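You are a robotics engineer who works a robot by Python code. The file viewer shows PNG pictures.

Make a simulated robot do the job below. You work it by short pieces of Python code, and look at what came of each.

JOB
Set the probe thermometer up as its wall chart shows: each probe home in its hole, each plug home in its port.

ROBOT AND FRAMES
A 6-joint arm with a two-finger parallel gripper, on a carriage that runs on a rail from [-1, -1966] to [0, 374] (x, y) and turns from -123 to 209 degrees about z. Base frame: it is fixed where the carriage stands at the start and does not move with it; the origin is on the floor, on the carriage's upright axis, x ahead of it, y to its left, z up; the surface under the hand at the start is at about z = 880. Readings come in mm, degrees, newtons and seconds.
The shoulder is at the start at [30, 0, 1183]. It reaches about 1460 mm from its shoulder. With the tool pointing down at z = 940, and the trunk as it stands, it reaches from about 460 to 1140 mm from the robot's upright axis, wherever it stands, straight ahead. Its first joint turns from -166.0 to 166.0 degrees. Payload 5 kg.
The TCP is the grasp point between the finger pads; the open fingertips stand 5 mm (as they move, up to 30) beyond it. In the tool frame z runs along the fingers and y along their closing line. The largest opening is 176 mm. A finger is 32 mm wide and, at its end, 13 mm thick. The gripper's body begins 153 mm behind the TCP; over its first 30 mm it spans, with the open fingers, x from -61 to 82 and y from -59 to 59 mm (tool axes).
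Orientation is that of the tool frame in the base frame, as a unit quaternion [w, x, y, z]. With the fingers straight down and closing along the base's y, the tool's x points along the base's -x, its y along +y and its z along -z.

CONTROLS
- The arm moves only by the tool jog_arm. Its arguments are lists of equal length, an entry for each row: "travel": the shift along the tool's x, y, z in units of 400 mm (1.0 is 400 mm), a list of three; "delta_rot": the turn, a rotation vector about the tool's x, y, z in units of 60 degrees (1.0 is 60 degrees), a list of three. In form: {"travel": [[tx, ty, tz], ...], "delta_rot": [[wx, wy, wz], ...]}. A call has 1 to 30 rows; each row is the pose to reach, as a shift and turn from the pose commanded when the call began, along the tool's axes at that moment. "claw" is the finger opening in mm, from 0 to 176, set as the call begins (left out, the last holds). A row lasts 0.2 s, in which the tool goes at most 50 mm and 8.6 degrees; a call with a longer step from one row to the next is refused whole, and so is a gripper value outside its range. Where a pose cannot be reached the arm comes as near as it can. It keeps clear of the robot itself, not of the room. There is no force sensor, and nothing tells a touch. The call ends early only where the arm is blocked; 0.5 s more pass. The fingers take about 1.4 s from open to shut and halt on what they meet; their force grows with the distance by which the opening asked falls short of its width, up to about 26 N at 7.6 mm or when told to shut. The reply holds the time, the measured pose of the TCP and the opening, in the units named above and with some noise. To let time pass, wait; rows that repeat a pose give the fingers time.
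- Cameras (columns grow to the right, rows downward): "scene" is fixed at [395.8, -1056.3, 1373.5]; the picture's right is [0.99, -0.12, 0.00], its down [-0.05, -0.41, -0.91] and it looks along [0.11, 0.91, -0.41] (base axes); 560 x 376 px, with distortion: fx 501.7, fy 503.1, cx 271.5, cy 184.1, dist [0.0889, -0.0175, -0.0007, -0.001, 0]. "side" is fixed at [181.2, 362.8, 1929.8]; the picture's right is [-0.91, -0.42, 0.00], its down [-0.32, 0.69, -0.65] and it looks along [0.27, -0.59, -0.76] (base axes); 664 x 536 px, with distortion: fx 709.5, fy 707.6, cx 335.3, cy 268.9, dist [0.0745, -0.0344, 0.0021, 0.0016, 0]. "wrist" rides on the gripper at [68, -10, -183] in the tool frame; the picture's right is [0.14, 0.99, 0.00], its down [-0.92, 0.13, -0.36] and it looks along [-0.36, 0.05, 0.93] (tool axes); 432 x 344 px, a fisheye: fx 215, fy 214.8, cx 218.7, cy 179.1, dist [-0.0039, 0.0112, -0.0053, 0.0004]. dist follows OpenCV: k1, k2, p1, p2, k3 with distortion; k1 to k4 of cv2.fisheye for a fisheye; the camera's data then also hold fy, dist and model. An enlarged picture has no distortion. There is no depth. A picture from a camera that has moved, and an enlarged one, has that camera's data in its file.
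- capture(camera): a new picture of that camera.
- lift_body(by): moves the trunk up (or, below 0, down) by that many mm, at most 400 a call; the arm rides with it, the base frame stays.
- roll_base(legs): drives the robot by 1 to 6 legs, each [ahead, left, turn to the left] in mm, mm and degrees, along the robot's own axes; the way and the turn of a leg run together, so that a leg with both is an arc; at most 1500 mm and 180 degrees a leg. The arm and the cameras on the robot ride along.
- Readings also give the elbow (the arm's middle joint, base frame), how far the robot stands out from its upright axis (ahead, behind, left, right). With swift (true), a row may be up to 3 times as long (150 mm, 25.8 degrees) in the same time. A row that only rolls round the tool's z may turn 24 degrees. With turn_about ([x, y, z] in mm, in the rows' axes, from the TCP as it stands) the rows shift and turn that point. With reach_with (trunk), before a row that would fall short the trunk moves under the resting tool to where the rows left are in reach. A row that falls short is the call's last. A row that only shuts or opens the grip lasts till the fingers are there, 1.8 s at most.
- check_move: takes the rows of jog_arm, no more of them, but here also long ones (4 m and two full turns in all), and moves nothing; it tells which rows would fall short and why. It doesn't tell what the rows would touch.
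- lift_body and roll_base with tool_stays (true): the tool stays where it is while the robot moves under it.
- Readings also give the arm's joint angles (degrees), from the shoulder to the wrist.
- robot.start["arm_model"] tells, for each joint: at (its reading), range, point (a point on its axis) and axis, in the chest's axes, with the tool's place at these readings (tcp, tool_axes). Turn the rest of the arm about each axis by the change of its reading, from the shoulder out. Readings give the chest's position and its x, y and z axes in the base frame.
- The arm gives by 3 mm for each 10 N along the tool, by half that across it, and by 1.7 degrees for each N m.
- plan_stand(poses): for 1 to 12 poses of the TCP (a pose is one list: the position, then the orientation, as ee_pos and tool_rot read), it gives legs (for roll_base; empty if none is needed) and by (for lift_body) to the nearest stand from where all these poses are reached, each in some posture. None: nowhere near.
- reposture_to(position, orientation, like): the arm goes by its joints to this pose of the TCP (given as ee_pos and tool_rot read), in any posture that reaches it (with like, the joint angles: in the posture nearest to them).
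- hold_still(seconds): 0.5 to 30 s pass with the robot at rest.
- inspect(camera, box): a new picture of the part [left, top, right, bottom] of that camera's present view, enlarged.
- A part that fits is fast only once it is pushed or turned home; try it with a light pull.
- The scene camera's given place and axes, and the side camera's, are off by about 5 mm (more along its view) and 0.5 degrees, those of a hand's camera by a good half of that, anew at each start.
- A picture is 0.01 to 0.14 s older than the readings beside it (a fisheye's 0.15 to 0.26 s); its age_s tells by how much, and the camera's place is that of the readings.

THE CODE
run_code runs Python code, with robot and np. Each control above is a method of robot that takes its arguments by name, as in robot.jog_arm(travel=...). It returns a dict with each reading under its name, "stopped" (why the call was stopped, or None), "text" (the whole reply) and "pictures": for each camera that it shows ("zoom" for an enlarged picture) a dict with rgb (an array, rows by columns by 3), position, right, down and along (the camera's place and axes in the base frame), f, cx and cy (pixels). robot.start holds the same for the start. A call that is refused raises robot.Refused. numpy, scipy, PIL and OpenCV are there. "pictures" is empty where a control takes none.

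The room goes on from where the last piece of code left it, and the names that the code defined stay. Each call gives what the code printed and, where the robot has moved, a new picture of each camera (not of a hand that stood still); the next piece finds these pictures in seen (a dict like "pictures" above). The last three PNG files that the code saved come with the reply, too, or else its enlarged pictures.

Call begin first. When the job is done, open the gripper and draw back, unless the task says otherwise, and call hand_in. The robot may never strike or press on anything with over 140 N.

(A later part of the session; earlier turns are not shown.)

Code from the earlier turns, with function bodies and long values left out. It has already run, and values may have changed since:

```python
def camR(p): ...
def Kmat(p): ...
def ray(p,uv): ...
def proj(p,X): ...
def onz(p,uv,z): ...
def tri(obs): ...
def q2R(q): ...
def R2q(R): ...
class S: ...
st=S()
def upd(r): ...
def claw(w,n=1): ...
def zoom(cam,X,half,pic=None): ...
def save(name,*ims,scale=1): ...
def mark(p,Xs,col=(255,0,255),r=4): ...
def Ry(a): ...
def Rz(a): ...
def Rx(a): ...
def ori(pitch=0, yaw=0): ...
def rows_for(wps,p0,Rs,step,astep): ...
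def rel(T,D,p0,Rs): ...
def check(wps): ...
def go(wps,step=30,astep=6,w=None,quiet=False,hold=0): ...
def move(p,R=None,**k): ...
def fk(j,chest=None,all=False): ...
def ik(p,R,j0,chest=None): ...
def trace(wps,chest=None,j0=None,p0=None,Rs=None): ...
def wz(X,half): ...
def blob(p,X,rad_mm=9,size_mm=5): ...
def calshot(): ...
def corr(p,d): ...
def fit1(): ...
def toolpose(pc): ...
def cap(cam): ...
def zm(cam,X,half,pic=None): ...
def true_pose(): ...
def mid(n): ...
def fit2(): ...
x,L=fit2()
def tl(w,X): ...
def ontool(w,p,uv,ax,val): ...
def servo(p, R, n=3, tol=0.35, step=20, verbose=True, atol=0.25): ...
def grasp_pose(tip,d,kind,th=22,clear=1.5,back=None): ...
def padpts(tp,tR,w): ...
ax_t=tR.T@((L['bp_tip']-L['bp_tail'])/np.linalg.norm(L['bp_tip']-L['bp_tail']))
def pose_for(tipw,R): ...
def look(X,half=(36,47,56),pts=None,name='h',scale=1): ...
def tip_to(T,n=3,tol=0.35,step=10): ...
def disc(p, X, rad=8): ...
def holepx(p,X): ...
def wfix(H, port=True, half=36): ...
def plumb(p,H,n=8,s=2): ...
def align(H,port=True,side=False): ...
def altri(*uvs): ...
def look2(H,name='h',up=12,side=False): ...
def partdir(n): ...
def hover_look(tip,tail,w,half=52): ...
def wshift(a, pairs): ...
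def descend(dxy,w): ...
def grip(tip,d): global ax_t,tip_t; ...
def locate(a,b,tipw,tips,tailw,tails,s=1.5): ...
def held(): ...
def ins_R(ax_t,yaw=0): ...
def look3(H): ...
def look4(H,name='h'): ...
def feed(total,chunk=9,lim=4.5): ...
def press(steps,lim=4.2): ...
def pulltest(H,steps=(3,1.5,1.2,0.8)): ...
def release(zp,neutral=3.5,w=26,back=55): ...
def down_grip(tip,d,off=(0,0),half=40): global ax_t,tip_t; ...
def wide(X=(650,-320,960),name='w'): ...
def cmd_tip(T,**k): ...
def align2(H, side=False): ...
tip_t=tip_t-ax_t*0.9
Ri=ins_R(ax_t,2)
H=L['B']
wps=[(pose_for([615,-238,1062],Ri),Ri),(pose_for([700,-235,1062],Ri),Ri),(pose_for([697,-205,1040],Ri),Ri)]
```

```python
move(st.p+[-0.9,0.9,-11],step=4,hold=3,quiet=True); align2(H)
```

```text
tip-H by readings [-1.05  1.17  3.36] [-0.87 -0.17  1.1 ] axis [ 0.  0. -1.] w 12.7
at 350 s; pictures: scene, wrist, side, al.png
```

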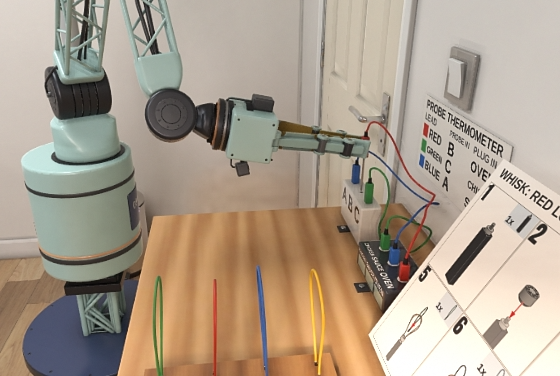

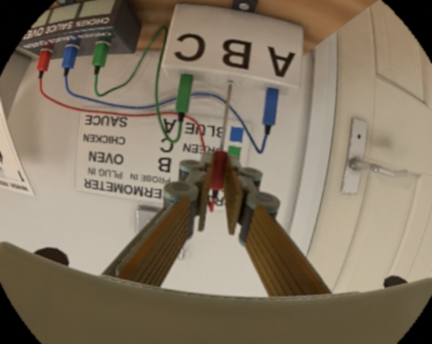

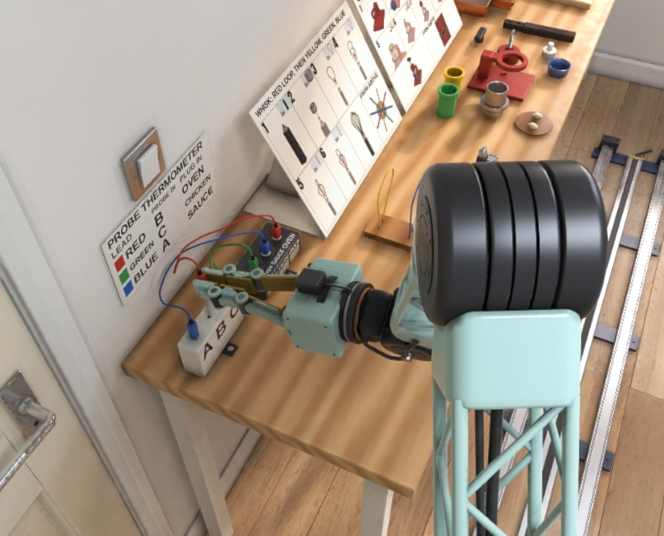

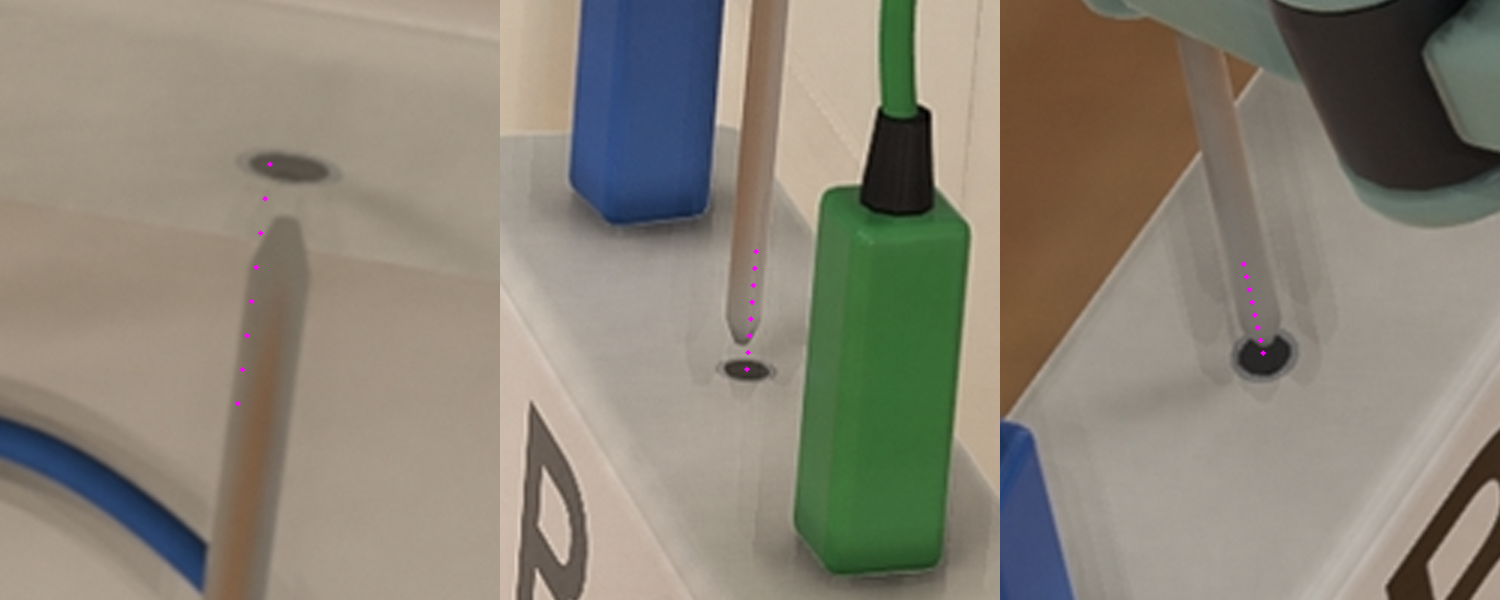

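```python
move(st.p+[0.7,-0.1,0],hold=2,quiet=True); move(st.p+[0,0,-12],step=2,hold=2); look4(H)
```

```text
at [ 646.1 -202.7 1046.5] err [-0.02 -1.16  0.59] aerr [ 0.21 -0.41 -0.07] w 12.7 j [63.2, 36.6, 0.0, 121.4, 108.7, 69.9, -158.5]
face-H [-0.48  0.11 60.88] true-cmd [-0.43 -0.84  1.73] read-cmd [-0.02 -1.16  0.59] axis [ 0.01  0.   -1.  ] w 12.7
at 353 s; pictures: scene, wrist, side, h.png
```

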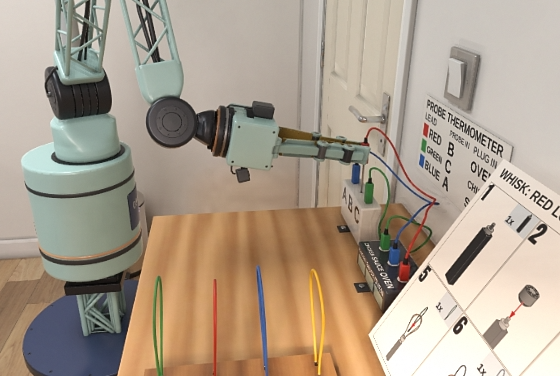

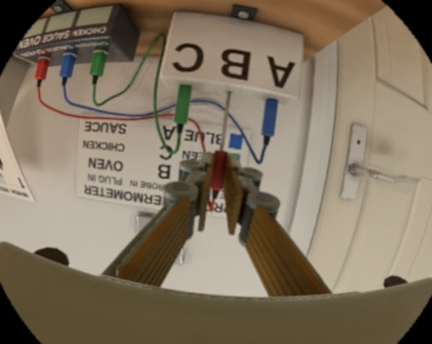

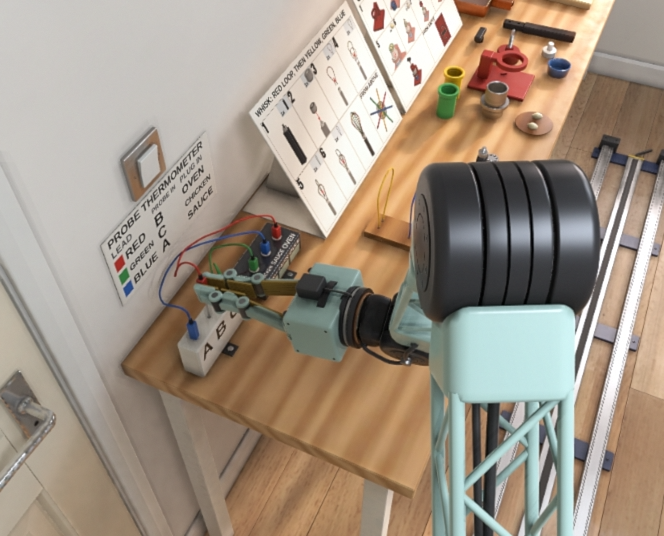

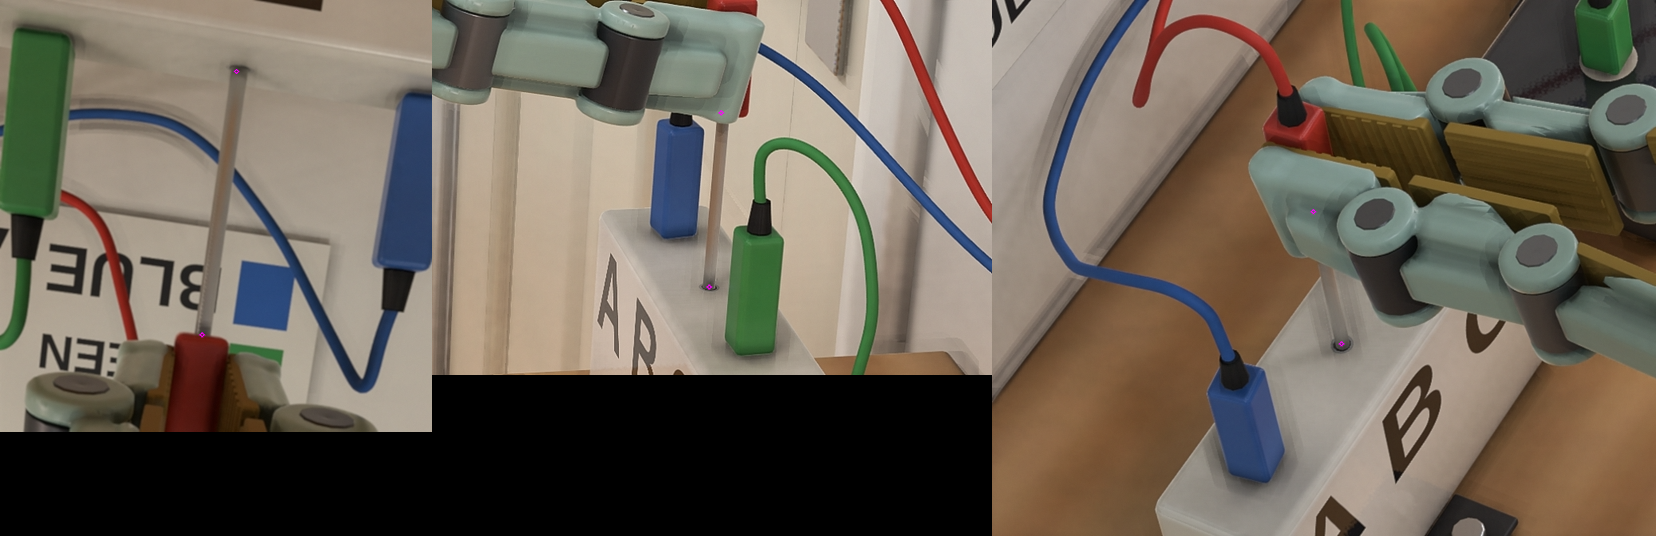

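```python
feed(54); press([3,2,2,1.5,1.5,1.2,1.0,1.0],lim=4.8); look4(H)
```

```text
9 give [-1.36 -1.77  0.57] tilt [ 0.24 -0.32  0.1 ]
18 give [-0.76 -0.96 -0.24] tilt [ 0.22 -0.23  0.22]
27 give [-0.19 -0.5  -0.36] tilt [ 0.13 -0.4   0.13]
36 give [-0.03 -0.28  2.04] tilt [ 0.17 -0.34  0.18]
45 give [-0.79 -1.34  1.98] tilt [ 0.19 -0.39  0.17]
54 give [-0.48 -1.63  1.5 ] tilt [ 0.15 -0.53  0.2 ]
cmd z 988.9 z 990.0 give [-0.75 -1.22  1.11] w 12.7
cmd z 986.9 z 988.9 give [-1.02 -1.49  1.99] w 12.7
cmd z 984.9 z 986.7 give [-0.76 -0.98  1.77] w 12.7
cmd z 983.4 z 984.6 give [ 0.01 -0.41  1.24] w 12.7
cmd z 981.9 z 984.4 give [-0.4  -1.05  2.5 ] w 12.7
cmd z 980.7 z 984.2 give [-1.39 -1.1   3.51] w 12.7
cmd z 979.7 z 984.2 give [-1.41 -1.09  4.48] w 12.7
cmd z 978.7 z 984.5 give [-0.89 -0.56  5.74] w 12.7
face-H [-1.06  0.7  -1.53] true-cmd [-1.26 -0.26  6.29] read-cmd [-0.52 -0.86  5.19] axis [ 0.02  0.   -1.  ] w 12.7
at 364 s; pictures: scene, wrist, side, h.png
```

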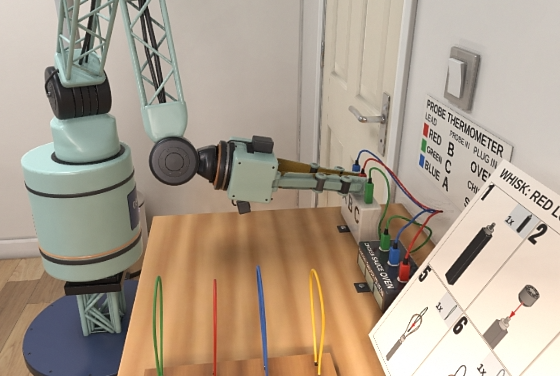

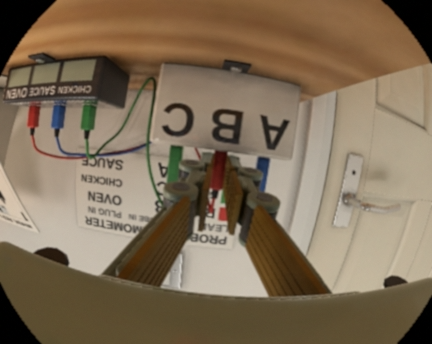

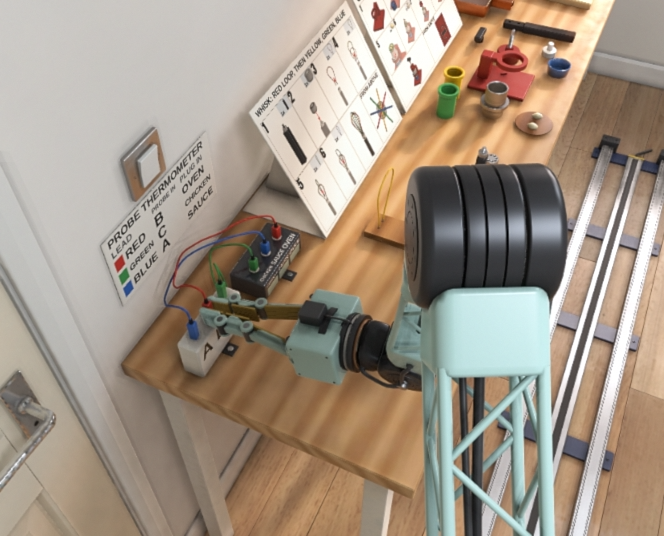

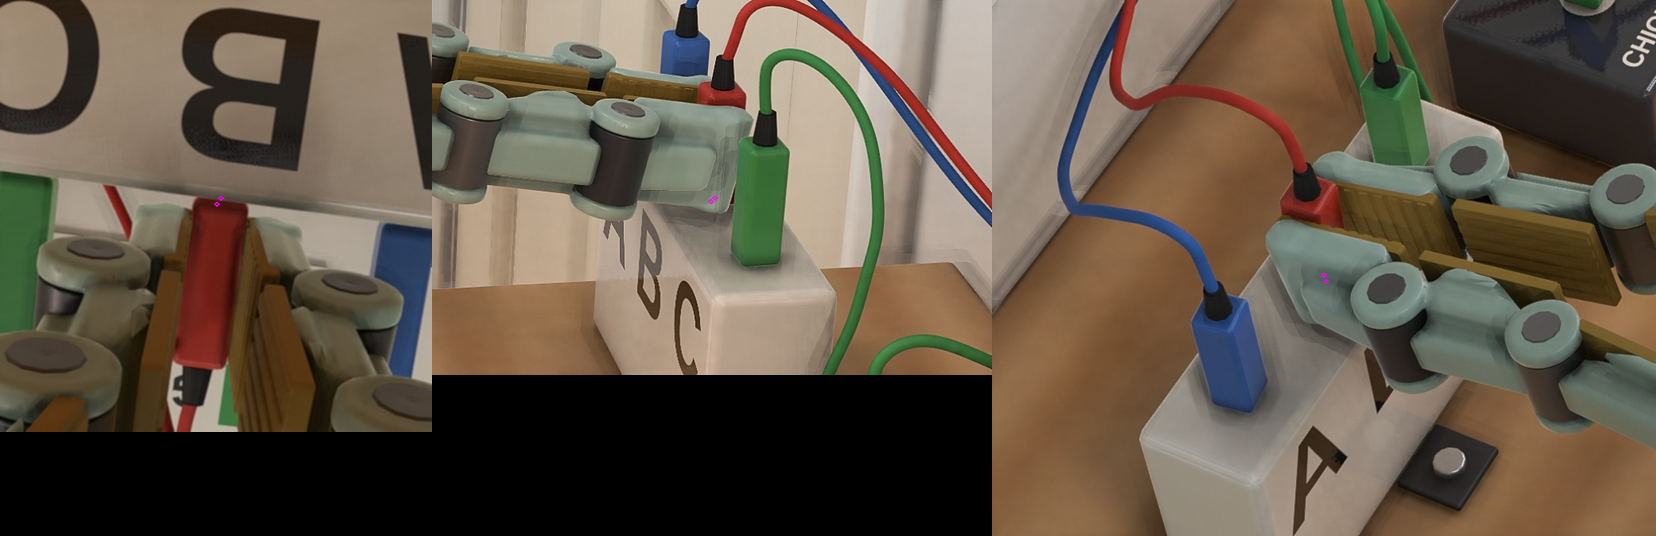

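```python
zp=pulltest(H,steps=(4,1.7,1.0)); release(zp+1,neutral=4.2,w=22)
claw(60); f=cap('wrist'); print(f['position'])
ims=[zm('wrist',L[k]+[0,0,12],36,pic=f) for k in ('C','B','A')]
save('fin1',*ims,scale=1.2)
save('fin2',zm('scene',L['B']+[0,0,15],47),zm('side',L['B']+[0,0,15],56))
```

```text
4.0 z 984.5 give [-0.23 -0.74  1.77]
5.7 z 984.5 give [-0.1  -0.66  0.09]
6.7 z 984.7 give [ 0.11 -1.18 -0.68]
at [ 593.7 -204.6  999.3] err [ 1.31 -1.18 -1.22] aerr [ 0.23 -0.32  0.1 ] w 22.2 j [67.5, 40.0, 0.0, 124.5, 106.6, 73.3, -164.7]
[ 400.1  -220.39  969.02]
at 373 s; pictures: scene, wrist, side, pull.png, fin1.png, fin2.png
```

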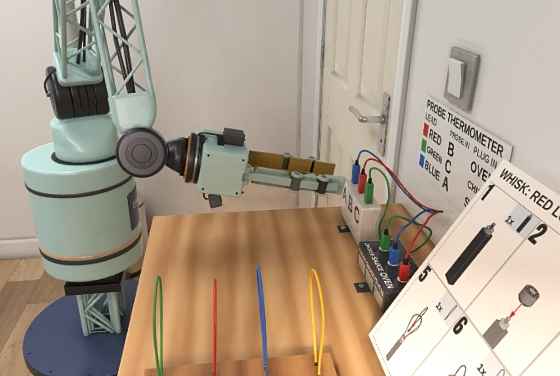

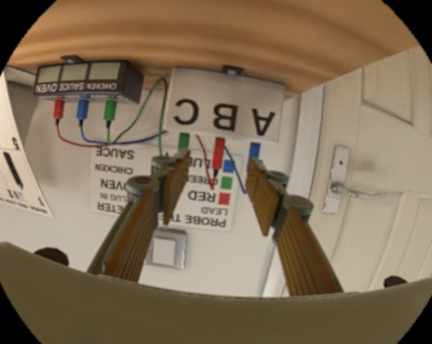

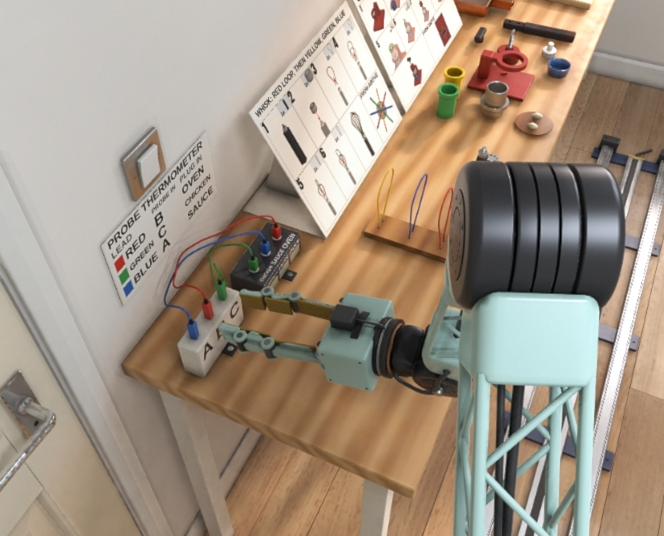

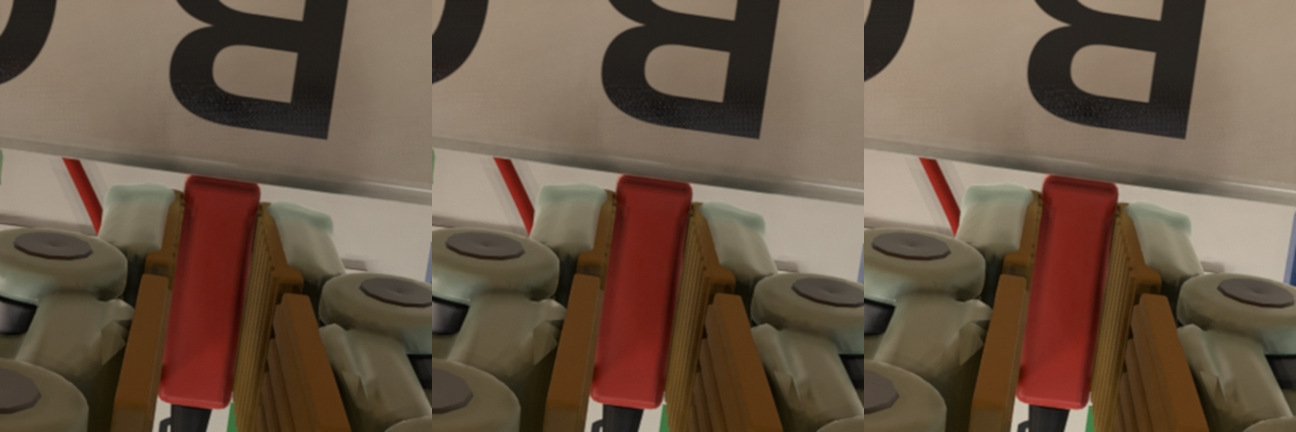

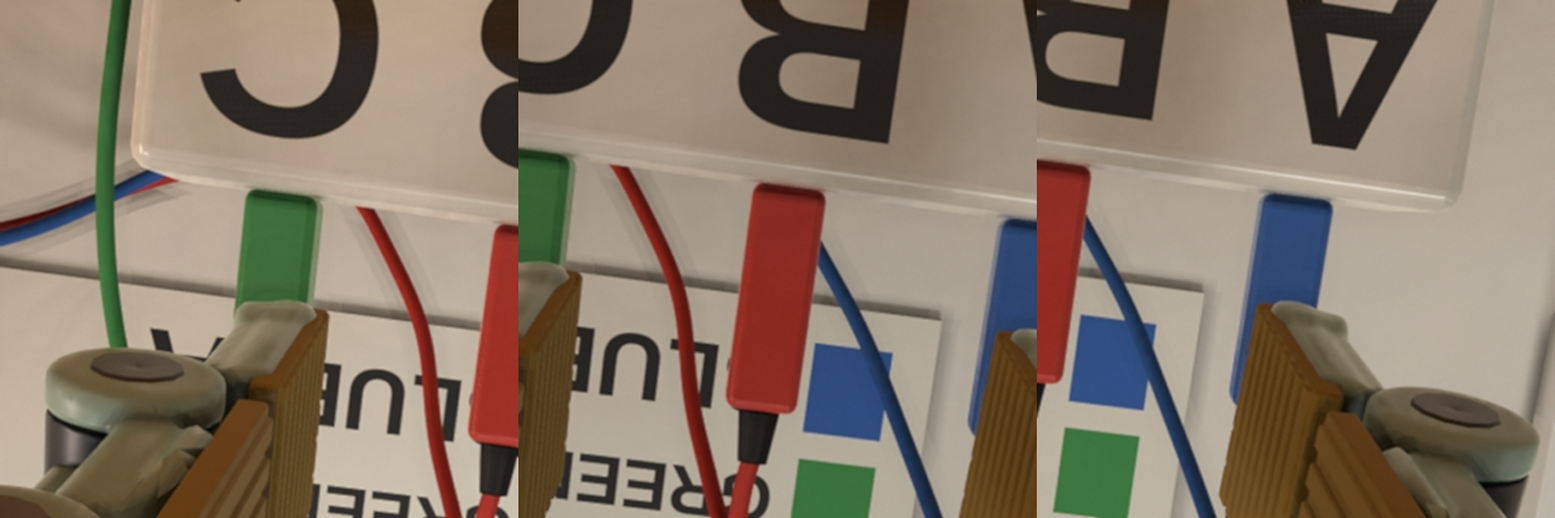

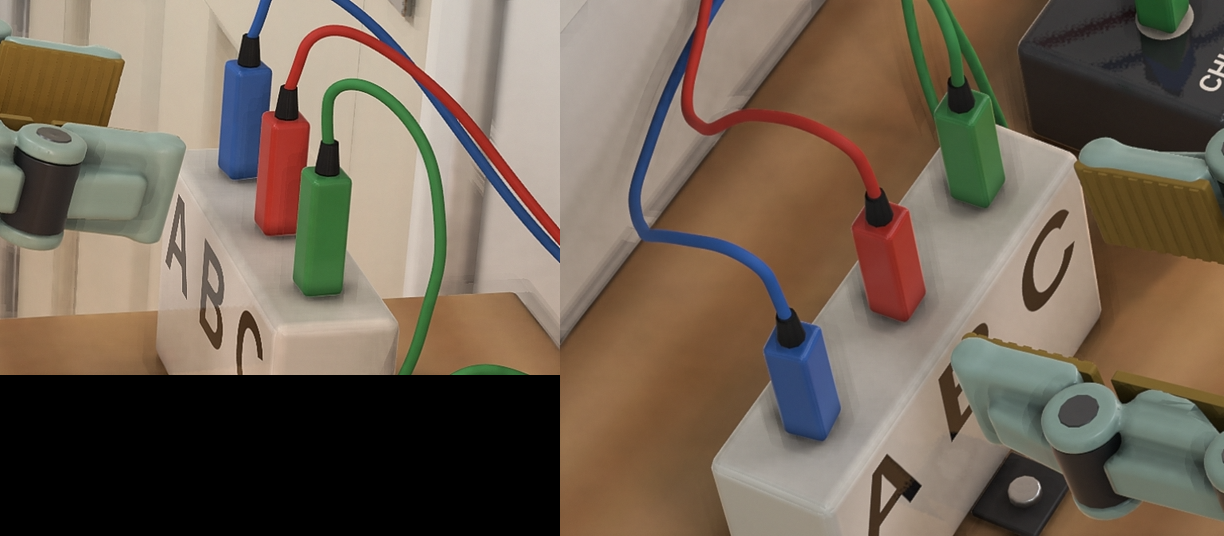

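```python
go([([550,-215,1020],ori(72,0)),([555,-385,1000],ori(72,-4)),([570,-390,975],ori(72,-4))],step=20,astep=5,hold=2,w=90)
f=cap('wrist'); ims=[zm('wrist',L[k]+[0,0,10],36,pic=f) for k in ('OV','SA','CH')]
save('fin1',*[i['rgb'][::-1,::-1] for i in ims],scale=1.2)
go([([520,-340,1070],ori(50,0)),([440,-310,1150],ori(15,0))],step=25,astep=5,hold=1)
claw(176); upd(robot.hold_still(seconds=4))
X=np.array([680,-300,965.]); save('fin2',zm('scene',X,80),zm('side',X,95))
s0=robot.start['pictures']['scene']['rgb']; s1_=robot.capture(camera='scene')['pictures']['scene']['rgb']; save('fin3',s0,s1_)
# heights of the tails above their seats
print(st.last['ee_pos'],st.last['gripper_width'])
```

```text
at [ 568.1 -391.3  973.6] err [-1.9 -1.3 -1.4] aerr [ 0.12 -0.09  0.12] w 90.3 j [73.0, 45.3, 0.0, 105.8, 99.5, 64.4, -149.7]
at [ 439.3 -310.7 1151.2] err [-0.7 -0.7  1.2] aerr [ 0.   -0.17  0.  ] w 90.3 j [64.3, 22.8, 0.0, 91.0, 15.8, 60.4, -71.6]
[439.4, -310.6, 1151.3] 175.3
at 385 s; pictures: scene, wrist, side, fin1.png, fin2.png, fin3.png
```

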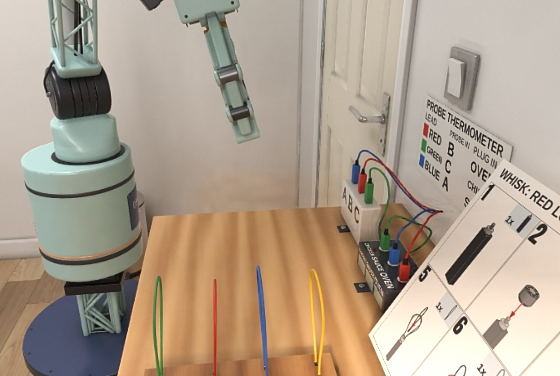

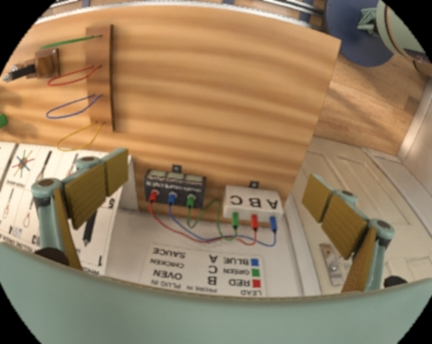

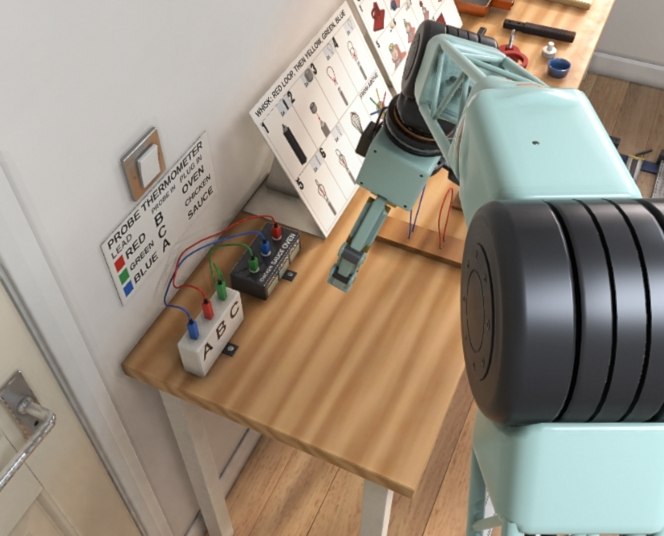

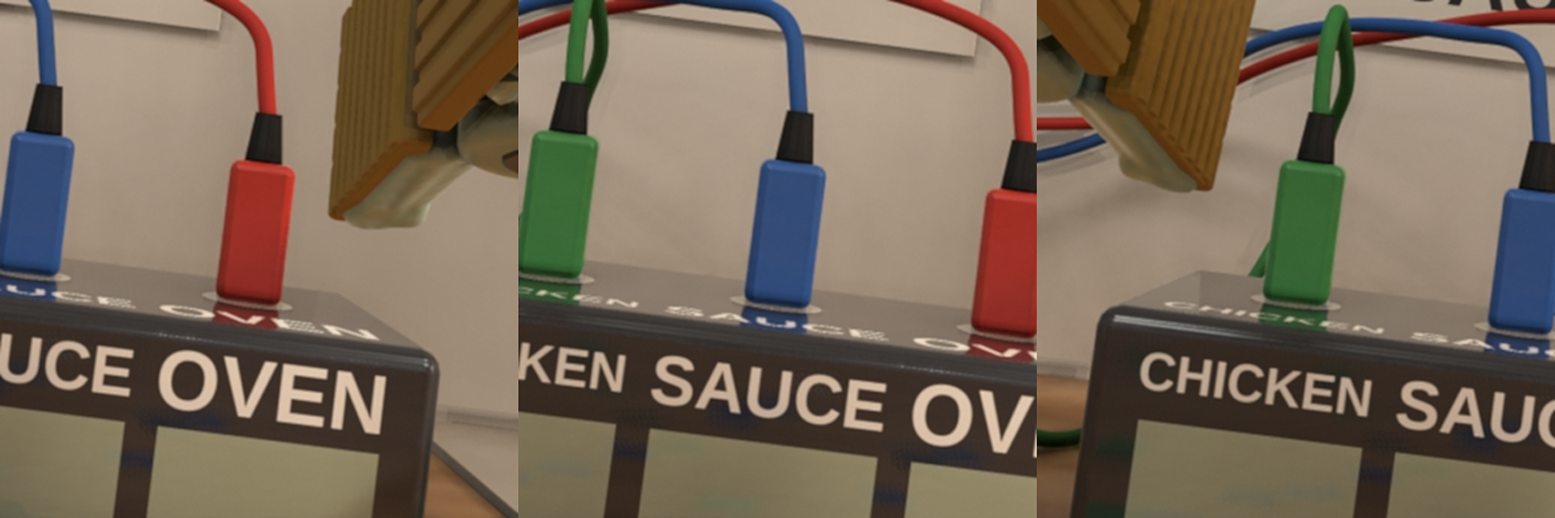

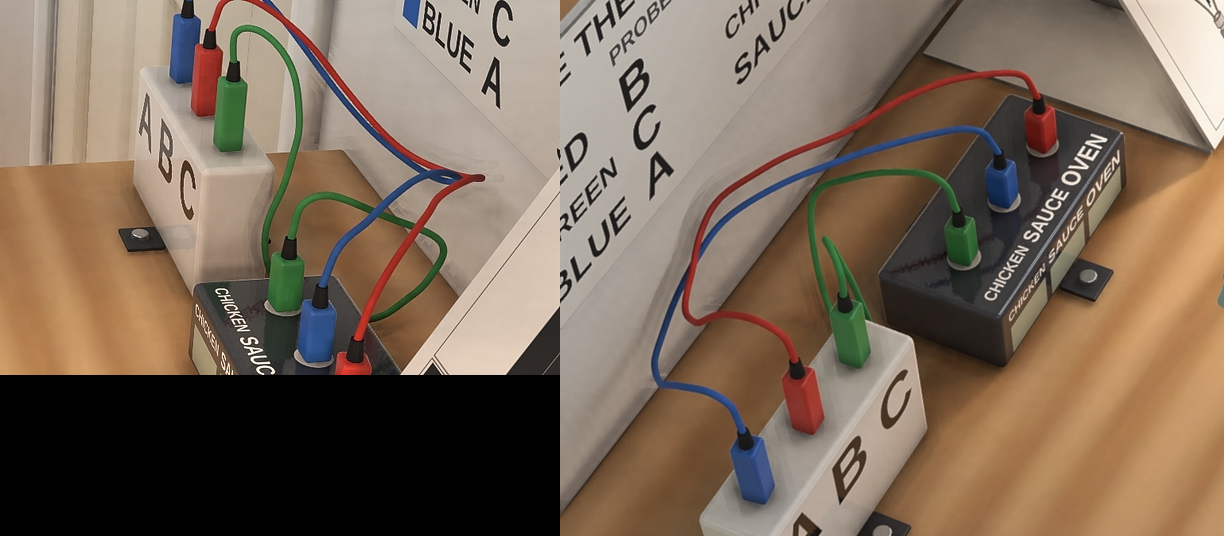

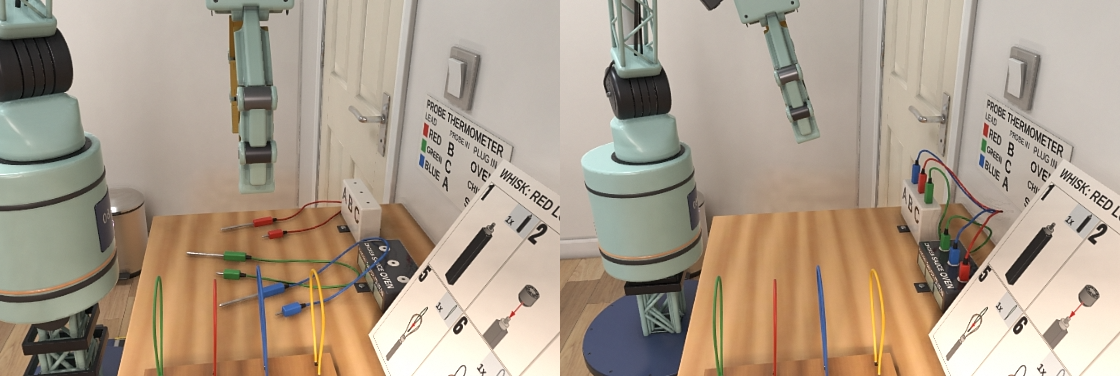

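Request:
hand_in()

```text
Handed in.
```

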